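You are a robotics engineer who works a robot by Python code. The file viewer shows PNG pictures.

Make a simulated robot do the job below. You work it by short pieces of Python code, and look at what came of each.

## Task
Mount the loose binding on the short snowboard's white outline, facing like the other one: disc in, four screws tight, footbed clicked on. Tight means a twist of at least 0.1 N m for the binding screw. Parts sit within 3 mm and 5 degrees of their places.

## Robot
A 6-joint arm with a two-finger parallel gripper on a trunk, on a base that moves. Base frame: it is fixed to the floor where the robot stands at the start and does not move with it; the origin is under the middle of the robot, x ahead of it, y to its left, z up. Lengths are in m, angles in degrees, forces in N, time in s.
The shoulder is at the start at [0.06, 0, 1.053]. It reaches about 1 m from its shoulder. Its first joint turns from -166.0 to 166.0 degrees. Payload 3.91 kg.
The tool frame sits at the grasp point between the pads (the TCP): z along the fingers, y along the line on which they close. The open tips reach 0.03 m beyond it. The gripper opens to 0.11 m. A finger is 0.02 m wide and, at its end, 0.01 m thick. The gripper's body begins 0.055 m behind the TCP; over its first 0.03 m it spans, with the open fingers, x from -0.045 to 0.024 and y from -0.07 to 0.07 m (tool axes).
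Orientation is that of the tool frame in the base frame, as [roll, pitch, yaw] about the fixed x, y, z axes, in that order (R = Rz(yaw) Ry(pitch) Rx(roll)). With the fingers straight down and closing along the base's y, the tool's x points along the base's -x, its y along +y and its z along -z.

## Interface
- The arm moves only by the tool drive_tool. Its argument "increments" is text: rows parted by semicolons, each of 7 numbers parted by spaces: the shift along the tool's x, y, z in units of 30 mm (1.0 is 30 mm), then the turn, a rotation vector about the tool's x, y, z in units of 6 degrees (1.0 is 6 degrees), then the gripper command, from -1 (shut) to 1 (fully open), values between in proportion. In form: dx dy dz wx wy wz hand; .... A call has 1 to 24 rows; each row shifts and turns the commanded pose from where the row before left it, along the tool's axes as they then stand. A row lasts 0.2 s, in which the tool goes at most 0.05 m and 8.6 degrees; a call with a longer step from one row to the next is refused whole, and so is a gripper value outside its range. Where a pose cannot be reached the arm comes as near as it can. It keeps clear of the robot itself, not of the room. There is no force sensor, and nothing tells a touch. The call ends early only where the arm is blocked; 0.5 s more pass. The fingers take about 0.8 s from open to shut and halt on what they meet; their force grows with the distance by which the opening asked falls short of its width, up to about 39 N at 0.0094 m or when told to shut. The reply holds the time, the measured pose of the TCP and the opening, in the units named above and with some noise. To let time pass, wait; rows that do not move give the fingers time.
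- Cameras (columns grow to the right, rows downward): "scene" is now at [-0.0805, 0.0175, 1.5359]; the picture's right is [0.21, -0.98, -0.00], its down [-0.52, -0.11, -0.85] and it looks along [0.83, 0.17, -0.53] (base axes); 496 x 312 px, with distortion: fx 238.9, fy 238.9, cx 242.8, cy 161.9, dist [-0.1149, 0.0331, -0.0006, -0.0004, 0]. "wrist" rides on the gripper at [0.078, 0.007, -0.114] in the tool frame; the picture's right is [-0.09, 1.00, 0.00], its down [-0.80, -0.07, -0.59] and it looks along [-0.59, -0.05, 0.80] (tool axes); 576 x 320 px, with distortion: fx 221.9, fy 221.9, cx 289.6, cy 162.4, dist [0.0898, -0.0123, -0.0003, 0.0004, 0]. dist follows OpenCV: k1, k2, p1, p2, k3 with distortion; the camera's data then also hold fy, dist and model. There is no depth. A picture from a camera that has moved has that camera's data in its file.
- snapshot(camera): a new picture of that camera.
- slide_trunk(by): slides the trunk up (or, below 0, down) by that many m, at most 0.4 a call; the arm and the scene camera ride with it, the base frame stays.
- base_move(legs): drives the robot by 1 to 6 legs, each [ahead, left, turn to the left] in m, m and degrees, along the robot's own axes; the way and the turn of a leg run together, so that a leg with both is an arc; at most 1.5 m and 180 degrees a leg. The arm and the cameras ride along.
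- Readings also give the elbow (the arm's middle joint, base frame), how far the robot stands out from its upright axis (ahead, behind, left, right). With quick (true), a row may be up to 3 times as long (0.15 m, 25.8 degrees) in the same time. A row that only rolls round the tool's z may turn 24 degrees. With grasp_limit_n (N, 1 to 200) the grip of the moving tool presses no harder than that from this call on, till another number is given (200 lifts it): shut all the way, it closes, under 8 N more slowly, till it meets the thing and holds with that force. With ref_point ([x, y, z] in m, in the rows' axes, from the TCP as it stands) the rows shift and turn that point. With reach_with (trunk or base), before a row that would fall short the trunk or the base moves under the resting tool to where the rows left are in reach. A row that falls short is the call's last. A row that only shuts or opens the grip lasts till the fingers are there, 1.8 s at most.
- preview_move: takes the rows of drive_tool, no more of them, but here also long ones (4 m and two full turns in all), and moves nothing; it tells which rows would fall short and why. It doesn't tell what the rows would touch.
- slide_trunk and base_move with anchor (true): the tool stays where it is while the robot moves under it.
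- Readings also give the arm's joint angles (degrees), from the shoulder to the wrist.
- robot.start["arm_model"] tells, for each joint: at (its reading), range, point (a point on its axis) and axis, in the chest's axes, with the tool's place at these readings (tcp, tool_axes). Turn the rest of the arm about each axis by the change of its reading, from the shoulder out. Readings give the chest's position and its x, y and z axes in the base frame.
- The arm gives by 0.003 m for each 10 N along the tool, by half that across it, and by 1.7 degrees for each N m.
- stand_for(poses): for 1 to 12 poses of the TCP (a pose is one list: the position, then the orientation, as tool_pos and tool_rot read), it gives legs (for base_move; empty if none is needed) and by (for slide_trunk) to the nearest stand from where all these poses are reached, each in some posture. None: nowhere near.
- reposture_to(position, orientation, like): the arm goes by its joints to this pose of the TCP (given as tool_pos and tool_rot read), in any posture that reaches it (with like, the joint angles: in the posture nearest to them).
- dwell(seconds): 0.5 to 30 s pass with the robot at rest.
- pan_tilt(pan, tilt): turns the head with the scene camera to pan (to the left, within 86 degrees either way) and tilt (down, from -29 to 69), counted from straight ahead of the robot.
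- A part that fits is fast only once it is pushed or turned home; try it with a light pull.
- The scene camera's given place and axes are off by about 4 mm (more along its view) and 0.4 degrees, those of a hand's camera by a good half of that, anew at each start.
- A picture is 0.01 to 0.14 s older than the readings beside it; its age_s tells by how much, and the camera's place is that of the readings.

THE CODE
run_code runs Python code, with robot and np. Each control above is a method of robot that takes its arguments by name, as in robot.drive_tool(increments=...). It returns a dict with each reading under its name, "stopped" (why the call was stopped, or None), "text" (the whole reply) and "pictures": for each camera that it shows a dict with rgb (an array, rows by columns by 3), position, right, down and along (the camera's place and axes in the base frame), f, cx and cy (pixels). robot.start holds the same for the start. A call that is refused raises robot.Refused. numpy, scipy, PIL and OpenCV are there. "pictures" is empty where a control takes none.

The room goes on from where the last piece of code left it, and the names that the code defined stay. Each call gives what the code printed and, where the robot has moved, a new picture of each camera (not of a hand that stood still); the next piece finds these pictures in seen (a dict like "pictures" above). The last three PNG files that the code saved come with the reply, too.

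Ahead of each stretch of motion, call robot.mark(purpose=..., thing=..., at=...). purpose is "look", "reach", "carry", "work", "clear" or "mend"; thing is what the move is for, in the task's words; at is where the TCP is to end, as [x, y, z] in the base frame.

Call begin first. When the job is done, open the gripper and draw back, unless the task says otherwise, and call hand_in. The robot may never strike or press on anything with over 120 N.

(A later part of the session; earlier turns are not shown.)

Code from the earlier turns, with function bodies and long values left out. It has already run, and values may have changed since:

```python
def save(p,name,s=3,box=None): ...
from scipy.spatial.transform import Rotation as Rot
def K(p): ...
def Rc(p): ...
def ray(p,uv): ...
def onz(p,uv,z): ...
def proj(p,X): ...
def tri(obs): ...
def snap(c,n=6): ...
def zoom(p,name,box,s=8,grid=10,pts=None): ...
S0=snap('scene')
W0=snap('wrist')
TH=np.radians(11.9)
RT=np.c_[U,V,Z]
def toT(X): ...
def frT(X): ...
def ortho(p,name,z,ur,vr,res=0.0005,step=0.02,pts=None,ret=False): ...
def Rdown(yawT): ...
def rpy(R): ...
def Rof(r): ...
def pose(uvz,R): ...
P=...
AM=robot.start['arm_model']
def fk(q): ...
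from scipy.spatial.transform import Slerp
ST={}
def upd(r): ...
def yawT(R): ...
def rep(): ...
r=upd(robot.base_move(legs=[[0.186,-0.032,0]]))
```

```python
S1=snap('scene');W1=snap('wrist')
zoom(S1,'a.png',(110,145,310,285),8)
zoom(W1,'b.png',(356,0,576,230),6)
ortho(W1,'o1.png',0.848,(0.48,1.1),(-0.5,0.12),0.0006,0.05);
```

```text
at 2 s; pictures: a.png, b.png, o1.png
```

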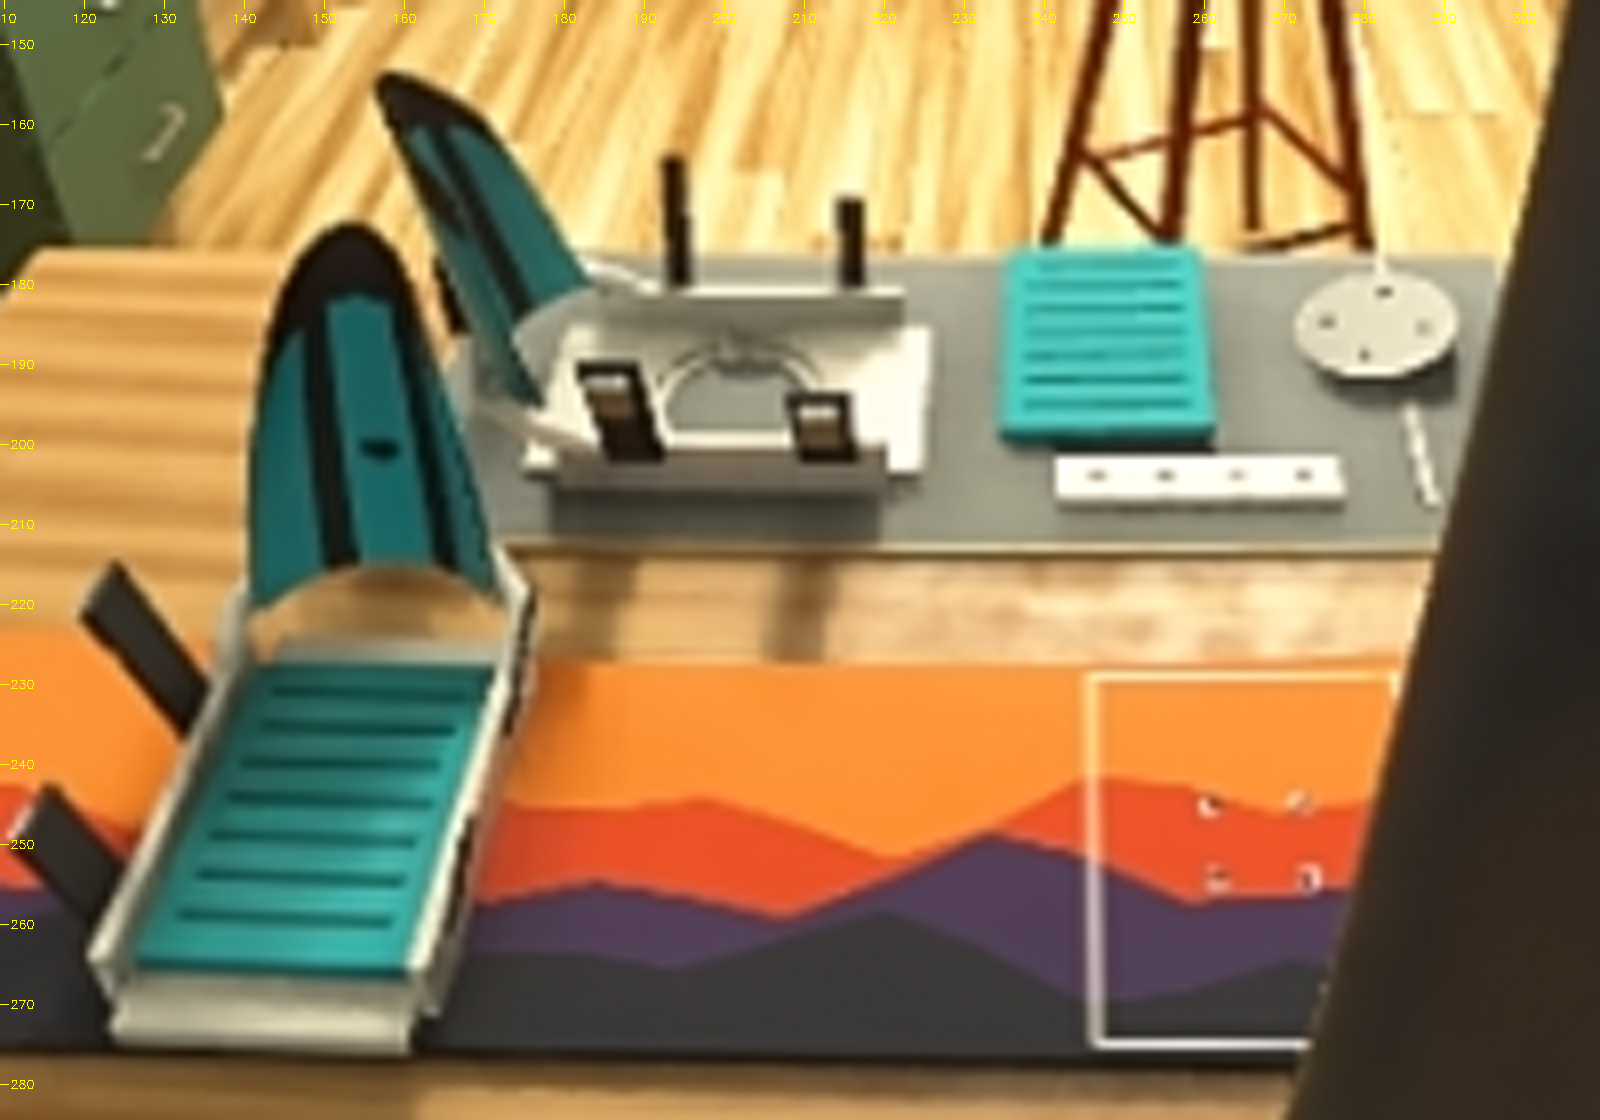

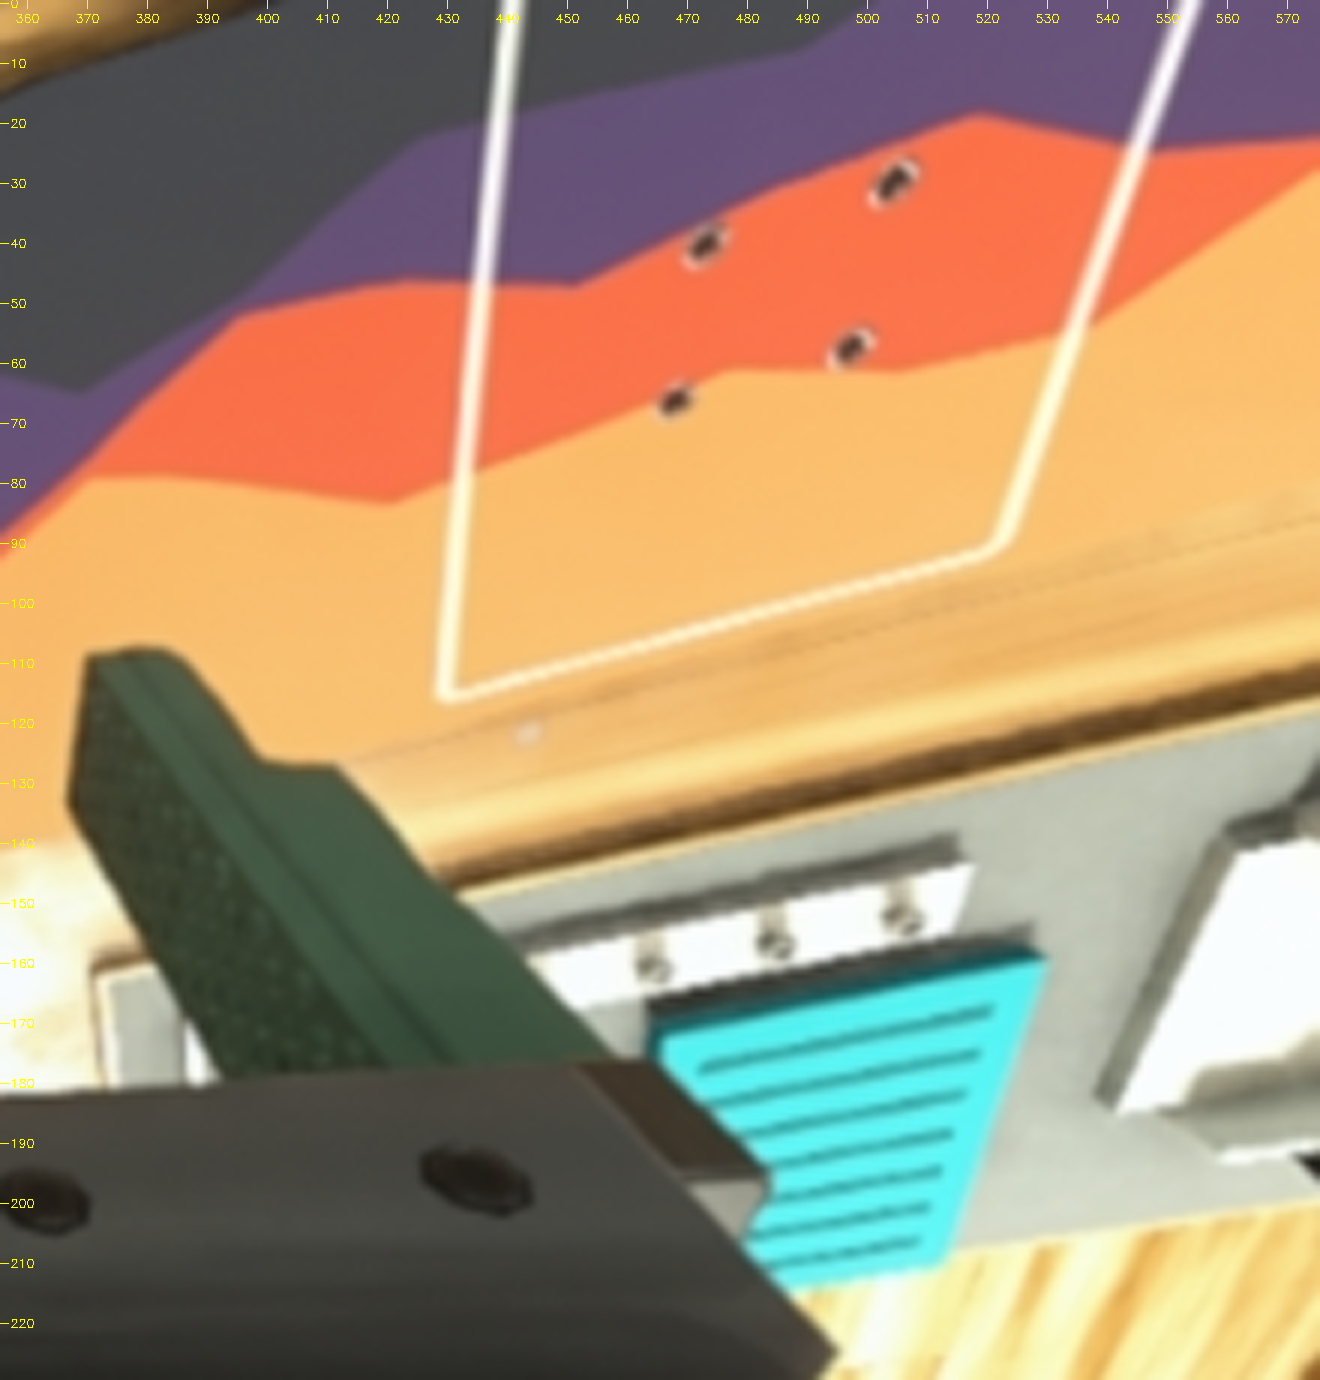

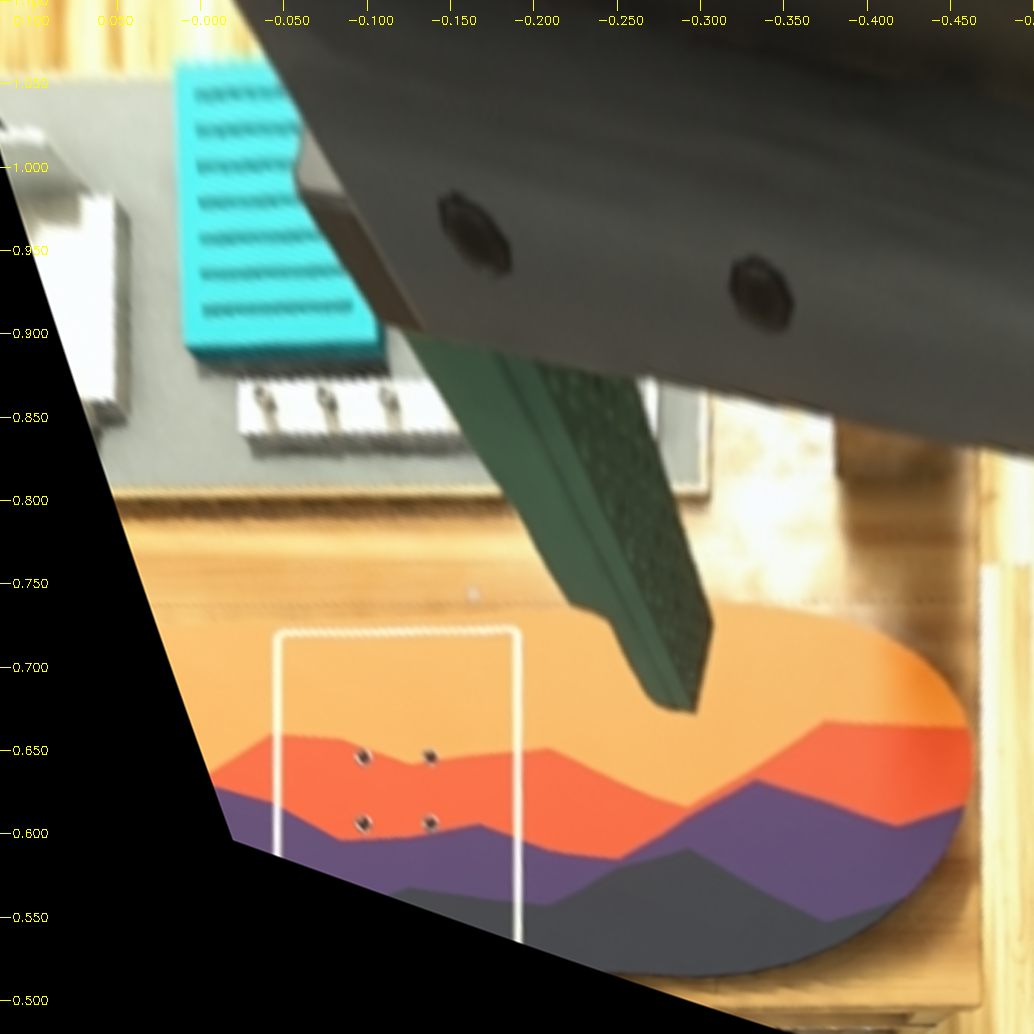

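```python
def T_(n,*obs):
    X,e=tri(obs);print(n,toT(X),np.array(e).ravel());return toT(X)
T_('hb top',(S0,(184,135)),(S1,(157.5,154.3)))
T_('ankle near TL',(S0,(205.5,165.7)),(S1,(181.7,189.8)))
T_('ankle near TR',(S0,(212.3,165.7)),(S1,(189.3,189.8)))
T_('toe near TL',(S0,(227.8,169)),(S1,(207.8,193.7)),(W0,(565,219.5)))
T_('toe near TR',(S0,(234.5,169)),(S1,(215.8,193.7)),(W0,(545,220.5)))
T_('ankle far',(S0,(212.8,145.7)),(S1,(193.5,164.2)))
T_('toe far',(S0,(232.8,150.7)),(S1,(215.7,169.3)),(W0,(530,263)))
T_('far rail toe end',(S0,(238,161)),(S1,(222.3,180.8)),(W1,(559,192.3)))
T_('near rail toe end',(S0,(237.5,175.5)),(S1,(220.2,200.2)),(W0,(513,210.5)))
T_('plate near toe',(S0,(241.5,178.5)),(S1,(224.7,203.3)),(W0,(498,205.5)),(W1,(561,141.5)))
T_('plate far toe',(S0,(241.3,164.7)),(S1,(225.5,185.5)),(W1,(541.5,185)))
T_('footbed near left',(S0,(249.5,174.8)),(S1,(234.6,197.8)),(W1,(530,159.5)))
T_('footbed far left',(S0,(249,157.3)),(S1,(235.6,175.8)),(W1,(512,210)))
T_('screw1',(S0,(260.8,179)),(S1,(246.6,203.8)),(W1,(505.7,152.3)))
T_('screw2',(S0,(268.2,178.8)),(S1,(255.1,203.8)),(W1,(484.6,156.5)))
T_('screw3',(S0,(275.8,178.8)),(S1,(264,203.8)),(W1,(464.3,160.5)))
T_('disc hole near',(S0,(289.2,167.2)),(S1,(280,188.9)))
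T_('disc hole right',(S0,(295.6,164.7)),(S1,(287.5,185.4)))
T_('stub',(S0,(290,158)),(S1,(282,176.5)))
T_('line far',(S0,(294.5,173)),(S1,(285.8,195)))
T_('line near',(S0,(297,181)),(S1,(288.6,207.3)))
T_('mounted hb top',(S0,(183.5,148.7)),(S1,(153.3,172.3)))
T_('ins',(S0,(276.4,217.3)),(S1,(261.6,254.4)),(W0,(439.5,137.5)),(W1,(504.5,30)))
T_('ins',(S0,(275.4,210.5)),(S1,(260.9,245.1)),(W0,(437.8,152.7)),(W1,(497.2,57.5)));
```

```text
hb top [0.903  0.3013 1.0651] [-0.07 -0.09  0.08  0.1 ]
ankle near TL [0.8228 0.2021 0.9511] [-0.18 -0.18  0.21  0.21]
ankle near TR [0.8211 0.1714 0.9525] [-0.24 -0.23  0.28  0.26]
toe near TL [0.8258 0.1022 0.93  ] [-0.1   0.03  0.1   0.13  0.15  0.34]
toe near TR [0.8261 0.0715 0.9287] [-0.03  0.24 -0.09  0.38  0.41  1.29]
ankle far [1.0009 0.1869 0.9561] [-0.01 -0.01  0.01  0.01]
toe far [1.0002 0.0868 0.9272] [-0.32 -0.05  0.32  0.34  0.22  0.58]
far rail toe end [0.9783 0.0587 0.8784] [-0.05 -0.11  0.04  0.33  0.21  0.44]
near rail toe end [0.8511 0.0587 0.875 ] [ 0.02  0.15 -0.02 -0.04  0.12  0.22]
plate near toe [0.8502 0.0404 0.8575] [-0.11  0.24  0.06  0.19 -0.02  0.74  0.41  0.01]
plate far toe [0.9711 0.0428 0.8583] [-0.28  0.2   0.39  0.08  0.6   0.55]
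footbed near left [0.884  0.0004 0.8576] [ 0.05 -0.17 -0.08  0.36  0.07  0.34]
footbed far left [ 1.0402 -0.0003  0.8628] [-0.01 -0.01  0.01  0.23  0.22  0.44]
screw1 [ 0.8446 -0.0515  0.8609] [-0.15 -0.19  0.13 -0.01 -0.31 -0.4 ]
screw2 [ 0.8449 -0.087   0.861 ] [-0.14 -0.05  0.15 -0.08 -0.14 -0.27]
screw3 [ 0.844  -0.1236  0.8616] [-0.08 -0.07  0.06 -0.08 -0.18 -0.29]
disc hole near [ 0.9298 -0.2009  0.871 ] [-0.12 -0.05  0.14  0.06]
disc hole right [ 0.9627 -0.2404  0.8648] [-0.16 -0.06  0.18  0.07]
stub [ 1.0512 -0.2278  0.8516] [-0.05 -0.02  0.06  0.03]
line far [ 0.9273 -0.2307  0.8372] [-0.28 -0.11  0.32  0.13]
line near [ 0.81   -0.219   0.8726] [ 0.15  0.05 -0.17 -0.06]
mounted hb top [0.7793 0.2782 1.0634] [-0.24 -0.3   0.29  0.35]
ins [ 0.605  -0.0992  0.8482] [-0.19 -0.32  0.05 -0.09 -0.03 -0.26 -0.67 -0.44]
ins [ 0.6444 -0.0993  0.848 ] [-0.24 -0.4   0.11 -0.16 -0.09 -0.42 -0.7  -0.55]
at 2 s; pictures: none, as the robot has not moved
```

```python
from scipy.interpolate import PchipInterpolator
ST['g']=1.0
def gcmd(w): return float(np.clip(2*w/0.11-1,-1,1))
def rows_from(poses,p0=None,R0=None):
    p=ST['p'] if p0 is None else p0;R=ST['R'] if R0 is None else R0;out=[]
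    for (p1,R1,g) in poses:
        d=R.T@(p1-p)/0.03;w=np.degrees(Rot.from_matrix(R.T@R1).as_rotvec())/6
        out.append(' '.join('%.5f'%x for x in list(d)+list(w)+[g]));p,R=p1,R1
    return out
def plan(wps,step=0.04,rstep=7.5,p0=None,R0=None,g0=None,minrows=2,ramp=2):
    # wps: (uvz, R, opening command or None); smooth path through them
    p0=ST['p'] if p0 is None else p0;R0=ST['R'] if R0 is None else R0;g0=ST['g'] if g0 is None else g0
    Ps=[p0];Rs=[R0];Gs=[g0]
    for w in wps:
        Ps.append(frT(w[0]));Rs.append(Rs[-1] if w[1] is None else w[1]);Gs.append(Gs[-1] if len(w)<3 or w[2] is None else w[2])
    Ps=np.array(Ps)
    L=[max(np.linalg.norm(Ps[i+1]-Ps[i])/step,np.degrees(Rot.from_matrix(Rs[i].T@Rs[i+1]).magnitude())/rstep,1e-3) for i in range(len(wps))]
    s=np.r_[0,np.cumsum(L)]
    f=PchipInterpolator(s,Ps@RT) if len(wps)>1 else (lambda t:(Ps[0]+(Ps[1]-Ps[0])*t/s[-1])@RT)
    sl=Slerp(s,Rot.from_matrix(Rs))
    n=max(minrows,int(np.ceil(s[-1]))+ramp-1)
    while True:
        w=np.array([min(1,(i+1)/(ramp+0.0),(n-i)/(ramp+0.0)) for i in range(n)]) if ramp>1 else np.ones(n)
        t=np.minimum(np.cumsum(w)/w.sum()*s[-1],s[-1])
        out=[(frT(f(x)),sl(x).as_matrix(),float(np.interp(x,s,Gs))) for x in t]
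        pp=np.array([p0]+[o[0] for o in out]);RR=Rot.from_matrix([R0]+[o[1] for o in out])
        if np.linalg.norm(np.diff(pp,axis=0),axis=1).max()<=min(0.0495,step*1.25) and np.degrees((RR[:-1].inv()*RR[1:]).magnitude()).max()<=8.5: return out
        n+=1
def run(poses,p0=None,R0=None,quiet=False,**kw):
    rows=rows_from(poses,p0,R0)
    k=int(np.ceil(len(rows)/24));m=int(np.ceil(len(rows)/k))
    for i in range(0,len(rows),m):
        r=upd(robot.drive_tool(increments=';'.join(rows[i:i+m]),**kw))
        if r['stopped']: print('STOPPED',r['text']);break
    ST['g']=poses[-1][2];ST['cp'],ST['cR']=poses[-1][0],poses[-1][1]
    if not quiet:
        rep();print('  rows',len(rows),'err mm',toT(ST['p']-ST['cp'])*1000,'deg',toT(np.degrees(Rot.from_matrix(ST['R']@ST['cR'].T).as_rotvec())))
    return r
def prev(poses):
    rows=rows_from(poses[:: max(1,int(np.ceil(len(poses)/23)))]+[poses[-1]]);print(robot.preview_move(increments=';'.join(rows))['text'])
def mark(pu,th,uvz): robot.mark(purpose=pu,thing=th,at=[round(float(x),4) for x in frT(uvz)])
pl=plan([((0.77,-0.20,1.09),Rdown(195),1.0)])
prev(pl)
mark('reach','loose binding',(0.851,0.125,0.89))
r=run(pl);print(r['text'])
S2=snap('scene');W2=snap('wrist')
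save(W2,'a.png',3);ortho(W2,'o1.png',0.855,(0.72,1.1),(-0.4,0.15),0.0004,0.02);
```

```text
every row is in reach
t 4.9 uvz [ 0.7686 -0.2013  1.0898] yawT -165.20 zdir [-0.0008 -0.0038 -1.    ] open 0.1102 q [-6.2, 35.1, 0.0, 69.4, -0.2, 75.4, -20.3] stopped None
  rows 10 err mm [-1.3941 -1.3162 -0.2   ] deg [-0.219   0.0452 -0.1998]
clock: 4.9
tool_pos: [0.7936, -0.0385, 1.0898]
tool_rot: [-179.8, -0.1, -153.3]
opening: 0.1102
joint angles: [-6.2, 35.1, 0.0, 69.4, -0.2, 75.4, -20.3]
elbow: [0.452, -0.0111, 1.4331]
joints allow a turn about the tool's z of: [190.0, -150.0]
trunk travel left (down, up): [-0.468, 0.072]
robot x, y, heading: [0.1841, -0.0314, 0.3]
stands out: [0.655, 0.28, 0.28, 0.28]
chest position: [0.1881, -0.0333, 1.0536]
chest axes: [[1.0, 0.0014, -0.0013], [-0.0014, 1.0, -0.0001], [0.0013, 0.0001, 1.0]]
head pan, tilt: [11.9, 32.2]
at 5 s; pictures: scene, wrist, a.png, o1.png
```

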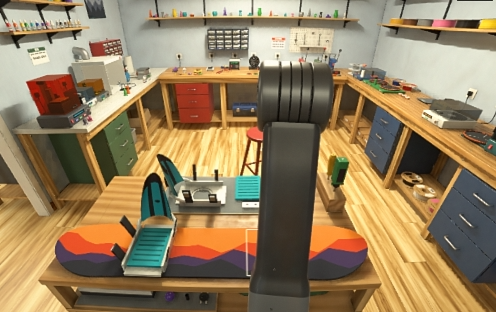

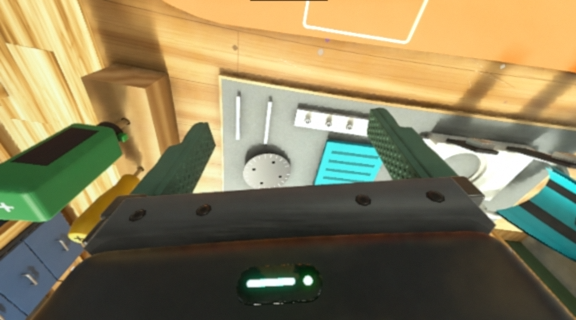

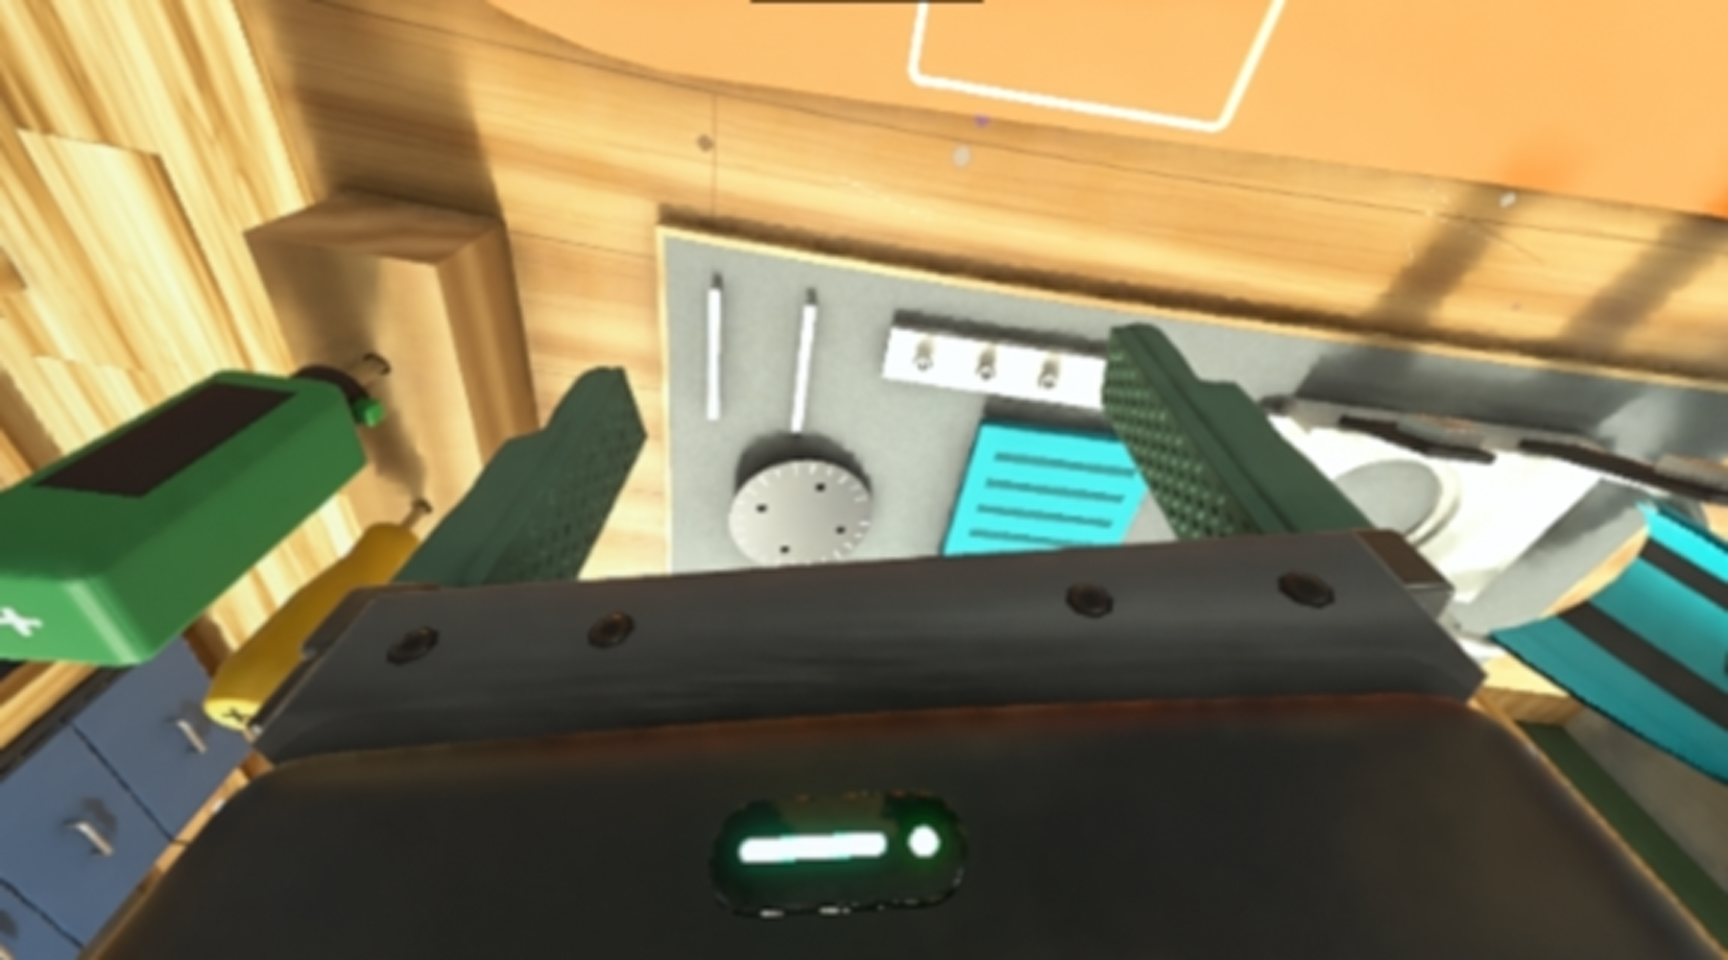

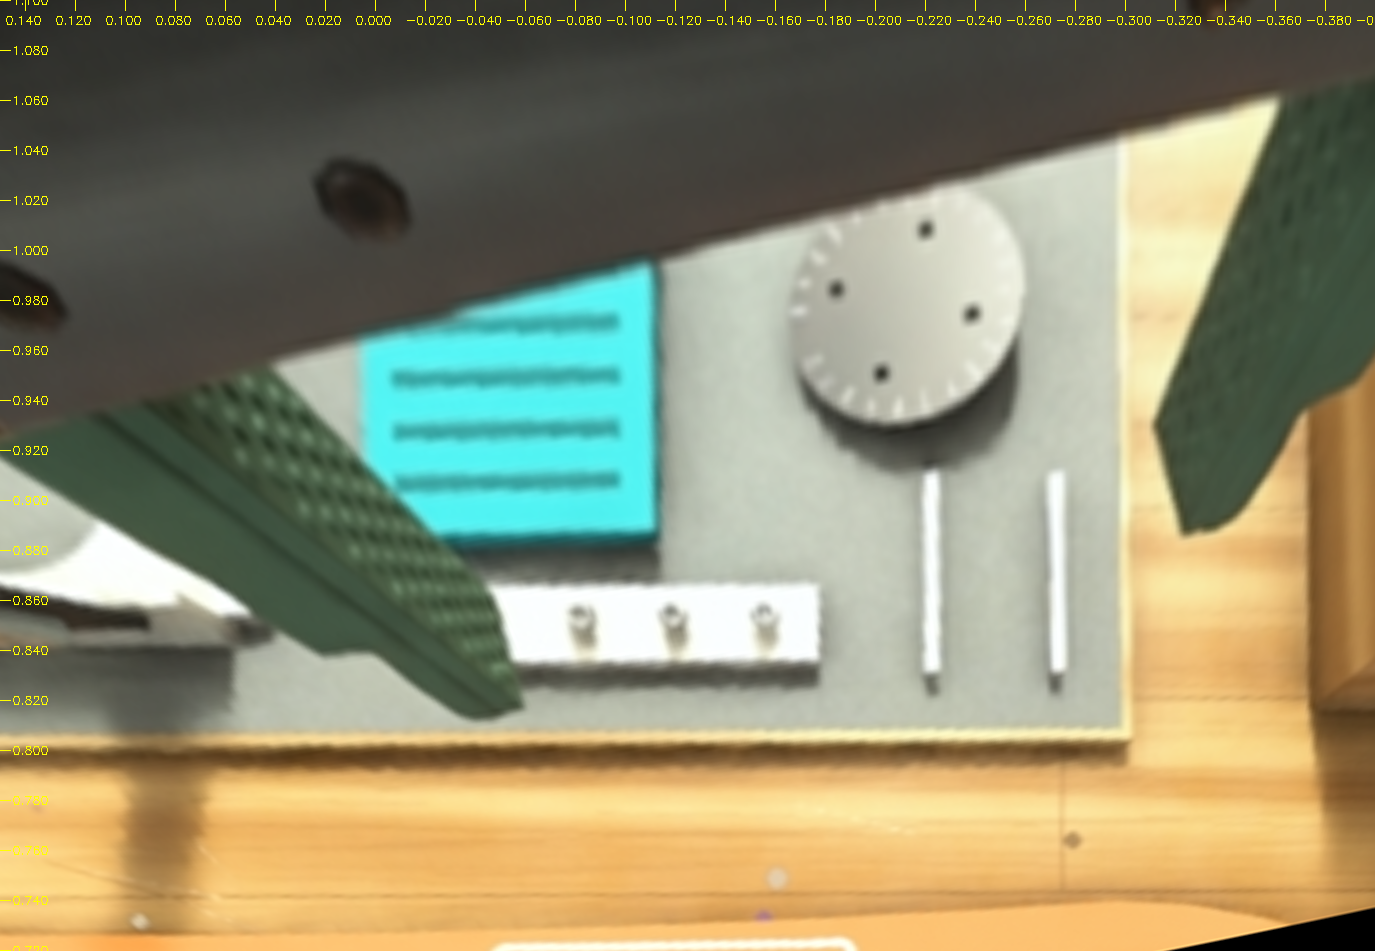

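```python
W2=snap('wrist',12)
zoom(W2,'a.png',(0,55,180,255),7)
zoom(S2,'b.png',(305,140,375,230),14)
zoom(W2,'c.png',(225,80,375,195),11)
```

```text
at 5 s; pictures: a.png, b.png, c.png
```

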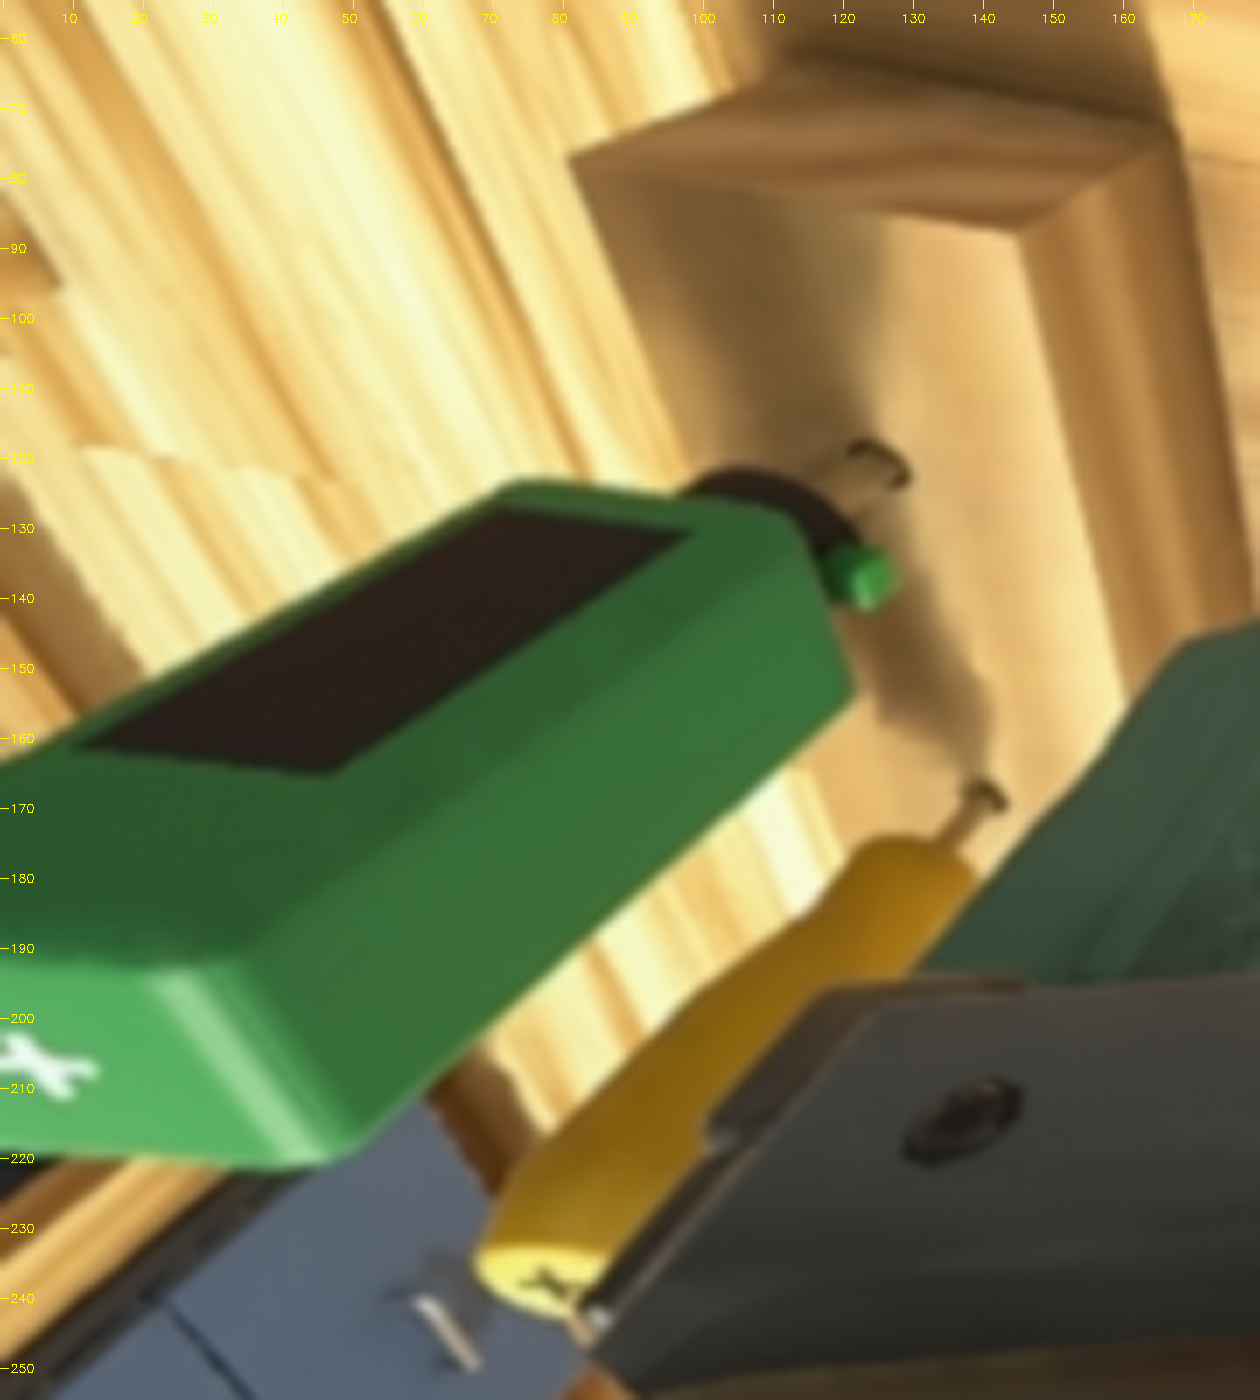

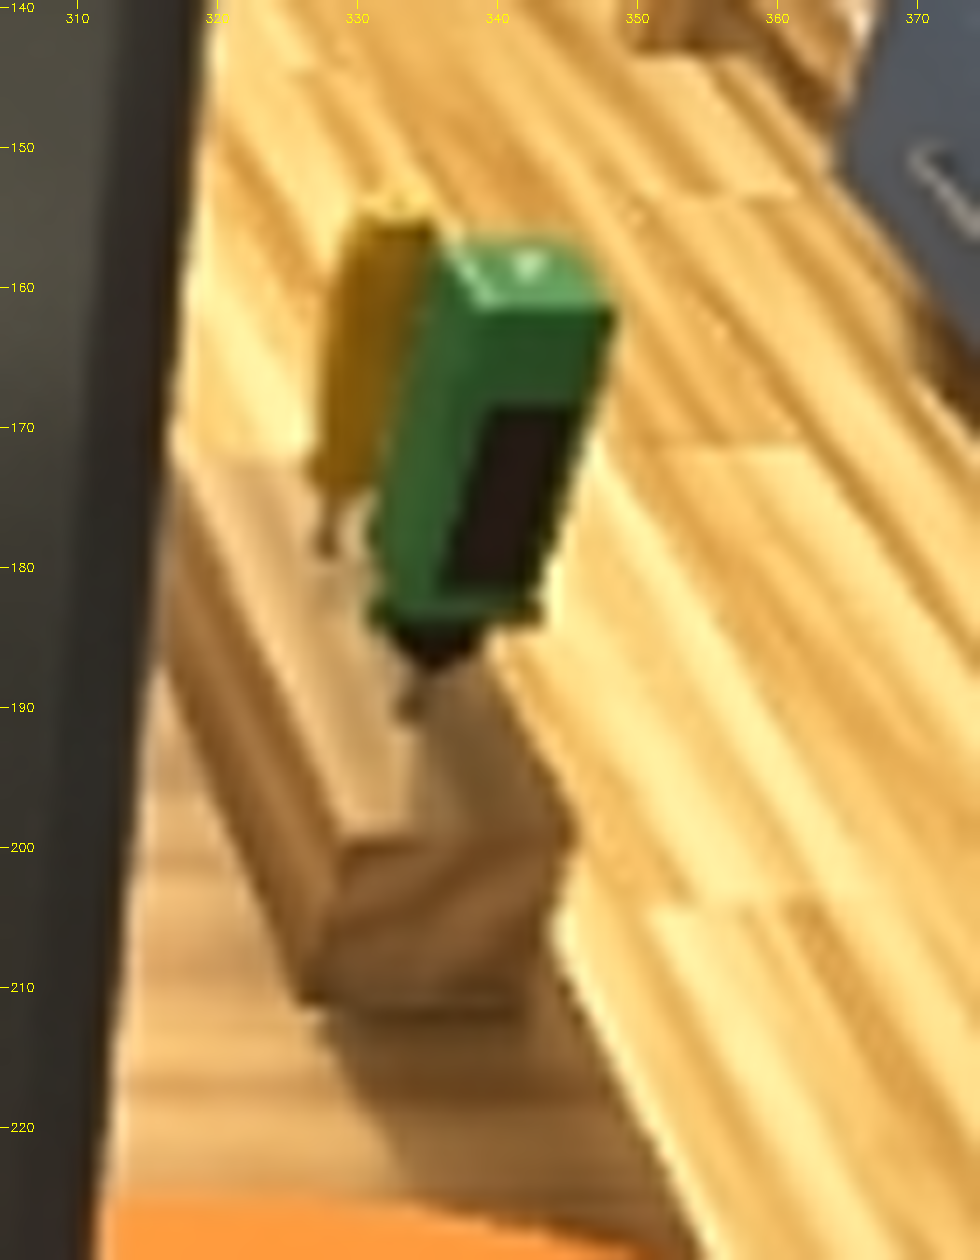

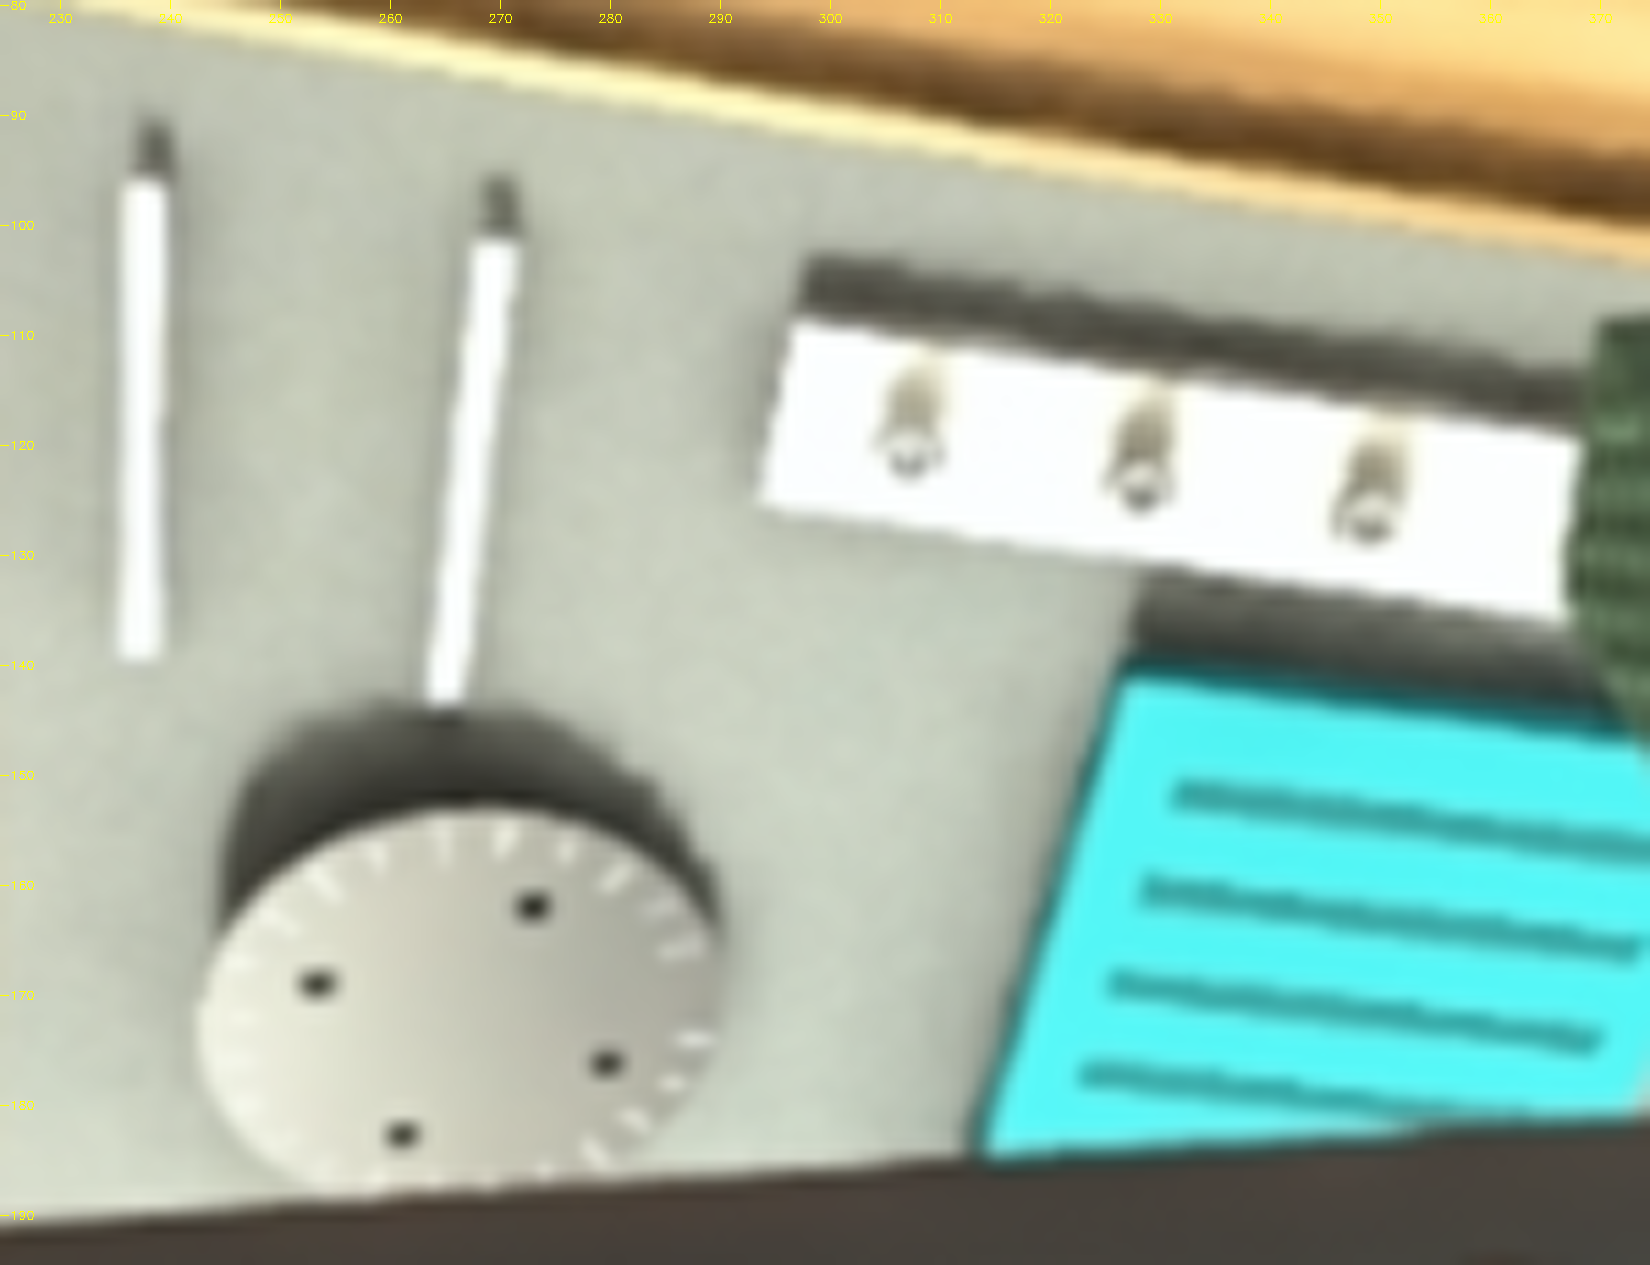

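```python
h=[T_('near',(S0,(289.2,167.2)),(S1,(280,188.9)),(W2,(273,162))),
T_('right',(S0,(295.6,164.7)),(S1,(287.5,185.4)),(W2,(253.4,169))),
T_('far',(S1,(282.5,181)),(W2,(261,182.7))),
T_('left',(S1,(275.3,184.6)),(W2,(279.7,176.2)))]
print([np.linalg.norm(h[i]-h[i-1]) for i in range(4)])
T_('screw2',(W1,(484.6,156.5)),(W2,(349,126.7)),(S1,(255.1,203.8)))
T_('screw3',(W1,(464.3,160.5)),(W2,(328.1,123.7)),(S1,(264,203.8)))
T_('block corner',(S1,(277.7,206.8)),(W2,(296.6,108.6)))
T_('footbed near right',(S1,(261.4,197.8)),(W2,(326.5,141.3)),(W1,(466.5,171)))
T_('green top',(S2,(342.3,158.5)),(W2,(6,207)))
T_('green hole',(S2,(333.7,190.2)),(W2,(124,122.5)))
T_('yellow top',(S2,(333,154)),(W2,(79,238)))
T_('yellow hole',(S2,(327.8,178.7)),(W2,(139.6,169)))
T_('block corner',(S2,(329,199.8)),(W2,(145,87.5)))
T_('block corner',(S2,(345.6,198.8)),(W2,(81,77)))
T_('block corner low',(S2,(325.6,211.3)),(W2,(167,73.5)))
T_('knob',(S2,(331.3,183.3)),(W2,(123,137)))
T_('bit end',(S1,(285.8,195)),(W2,(265,143.5)))
T_('tray corner',(W1,(371,161)),(W2,(219.5,76)));
zoom(W2,'a.png',(410,100,576,260),9)
```

```text
near [ 0.9459 -0.2038  0.8599] [-0.31  0.02  0.09 -0.25 -0.51 -0.63]
right [ 0.9669 -0.2403  0.8625] [-0.39 -0.14 -0.05 -0.1  -1.03 -0.8 ]
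far [ 1.     -0.2211  0.8632] [-0.18 -0.13 -0.35 -0.36]
left [ 0.9825 -0.1855  0.8558] [-0.2  -0.18 -0.39 -0.46]
[np.float64(0.04114015961862276), np.float64(0.04218309769120572), np.float64(0.0383219898695982), np.float64(0.04031640666940876)]
screw2 [ 0.8495 -0.0848  0.8582] [-0.33  0.44 -0.46 -1.37 -0.43 -0.33]
screw3 [ 0.8493 -0.1216  0.8584] [-0.46  0.54 -0.5  -1.61 -0.53 -0.37]
block corner [ 0.8361 -0.1788  0.8523] [-0.36 -0.19 -0.8  -0.64]
footbed near right [ 0.8828 -0.1139  0.86  ] [-0.25  0.11  0.28 -1.22 -0.34  1.26]
green top [ 0.8837 -0.4241  1.0592] [ 0.06 -0.25  1.15 -1.14]
green hole [ 0.8828 -0.4227  0.9006] [ 0.13 -0.09  0.57 -0.11]
yellow top [ 0.9743 -0.4224  1.0268] [ 0.04 -0.31  0.75 -1.16]
yellow hole [ 0.9756 -0.4259  0.8932] [ 0.08 -0.06  0.31 -0.1 ]
block corner [ 0.8264 -0.3859  0.8964] [ 0.14 -0.06  0.54 -0.  ]
block corner [ 0.8256 -0.4546  0.9015] [ 0.15 -0.12  0.81 -0.11]
block corner low [ 0.8245 -0.3837  0.8341] [ 0.18 -0.05  0.57  0.06]
knob [ 0.8818 -0.4037  0.9383] [ 0.07 -0.05  0.32 -0.08]
bit end [ 0.9128 -0.2239  0.8513] [-0.4  -0.19 -0.86 -0.61]
tray corner [ 0.8106 -0.3037  0.8381] [-0.31  0.5   0.67 -0.54]
at 5 s; pictures: a.png
```

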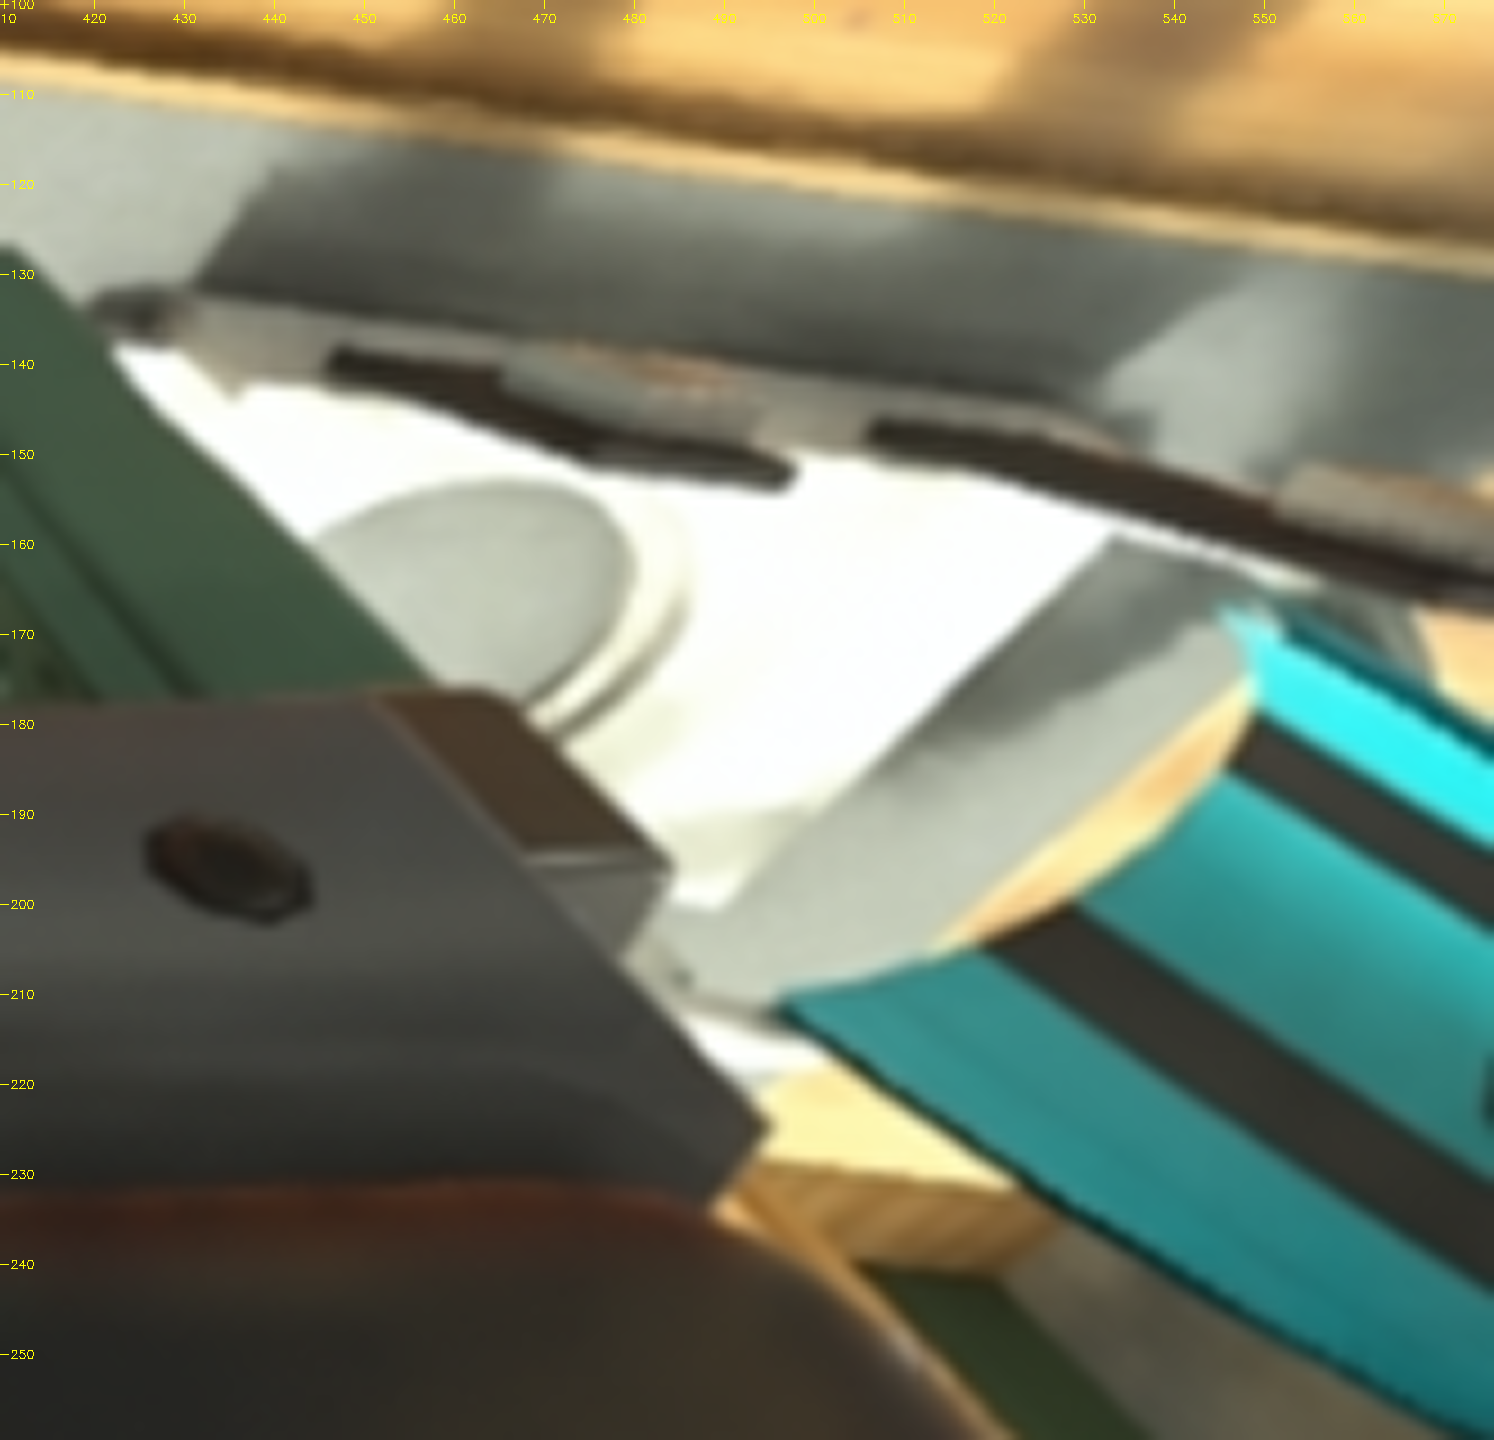

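```python
pl=plan([((0.848,0.115,1.02),Rdown(270),gcmd(0.05))])
prev(pl)
r=run(pl)
S3=snap('scene');W3=snap('wrist')
save(W3,'a.png',3);zoom(S3,'b.png',(110,110,310,260),7)
```

```text
every row is in reach
t 7.9 uvz [0.8492 0.1163 1.0207] yawT -90.10 zdir [-0.0052 -0.0017 -1.    ] open 0.05 q [-35.5, 51.1, 0.0, 52.8, 0.1, 76.2, -66.3] stopped None
  rows 12 err mm [1.2291 1.2845 0.7   ] deg [-0.0997  0.3001 -0.1003]
at 8 s; pictures: scene, wrist, a.png, b.png
```

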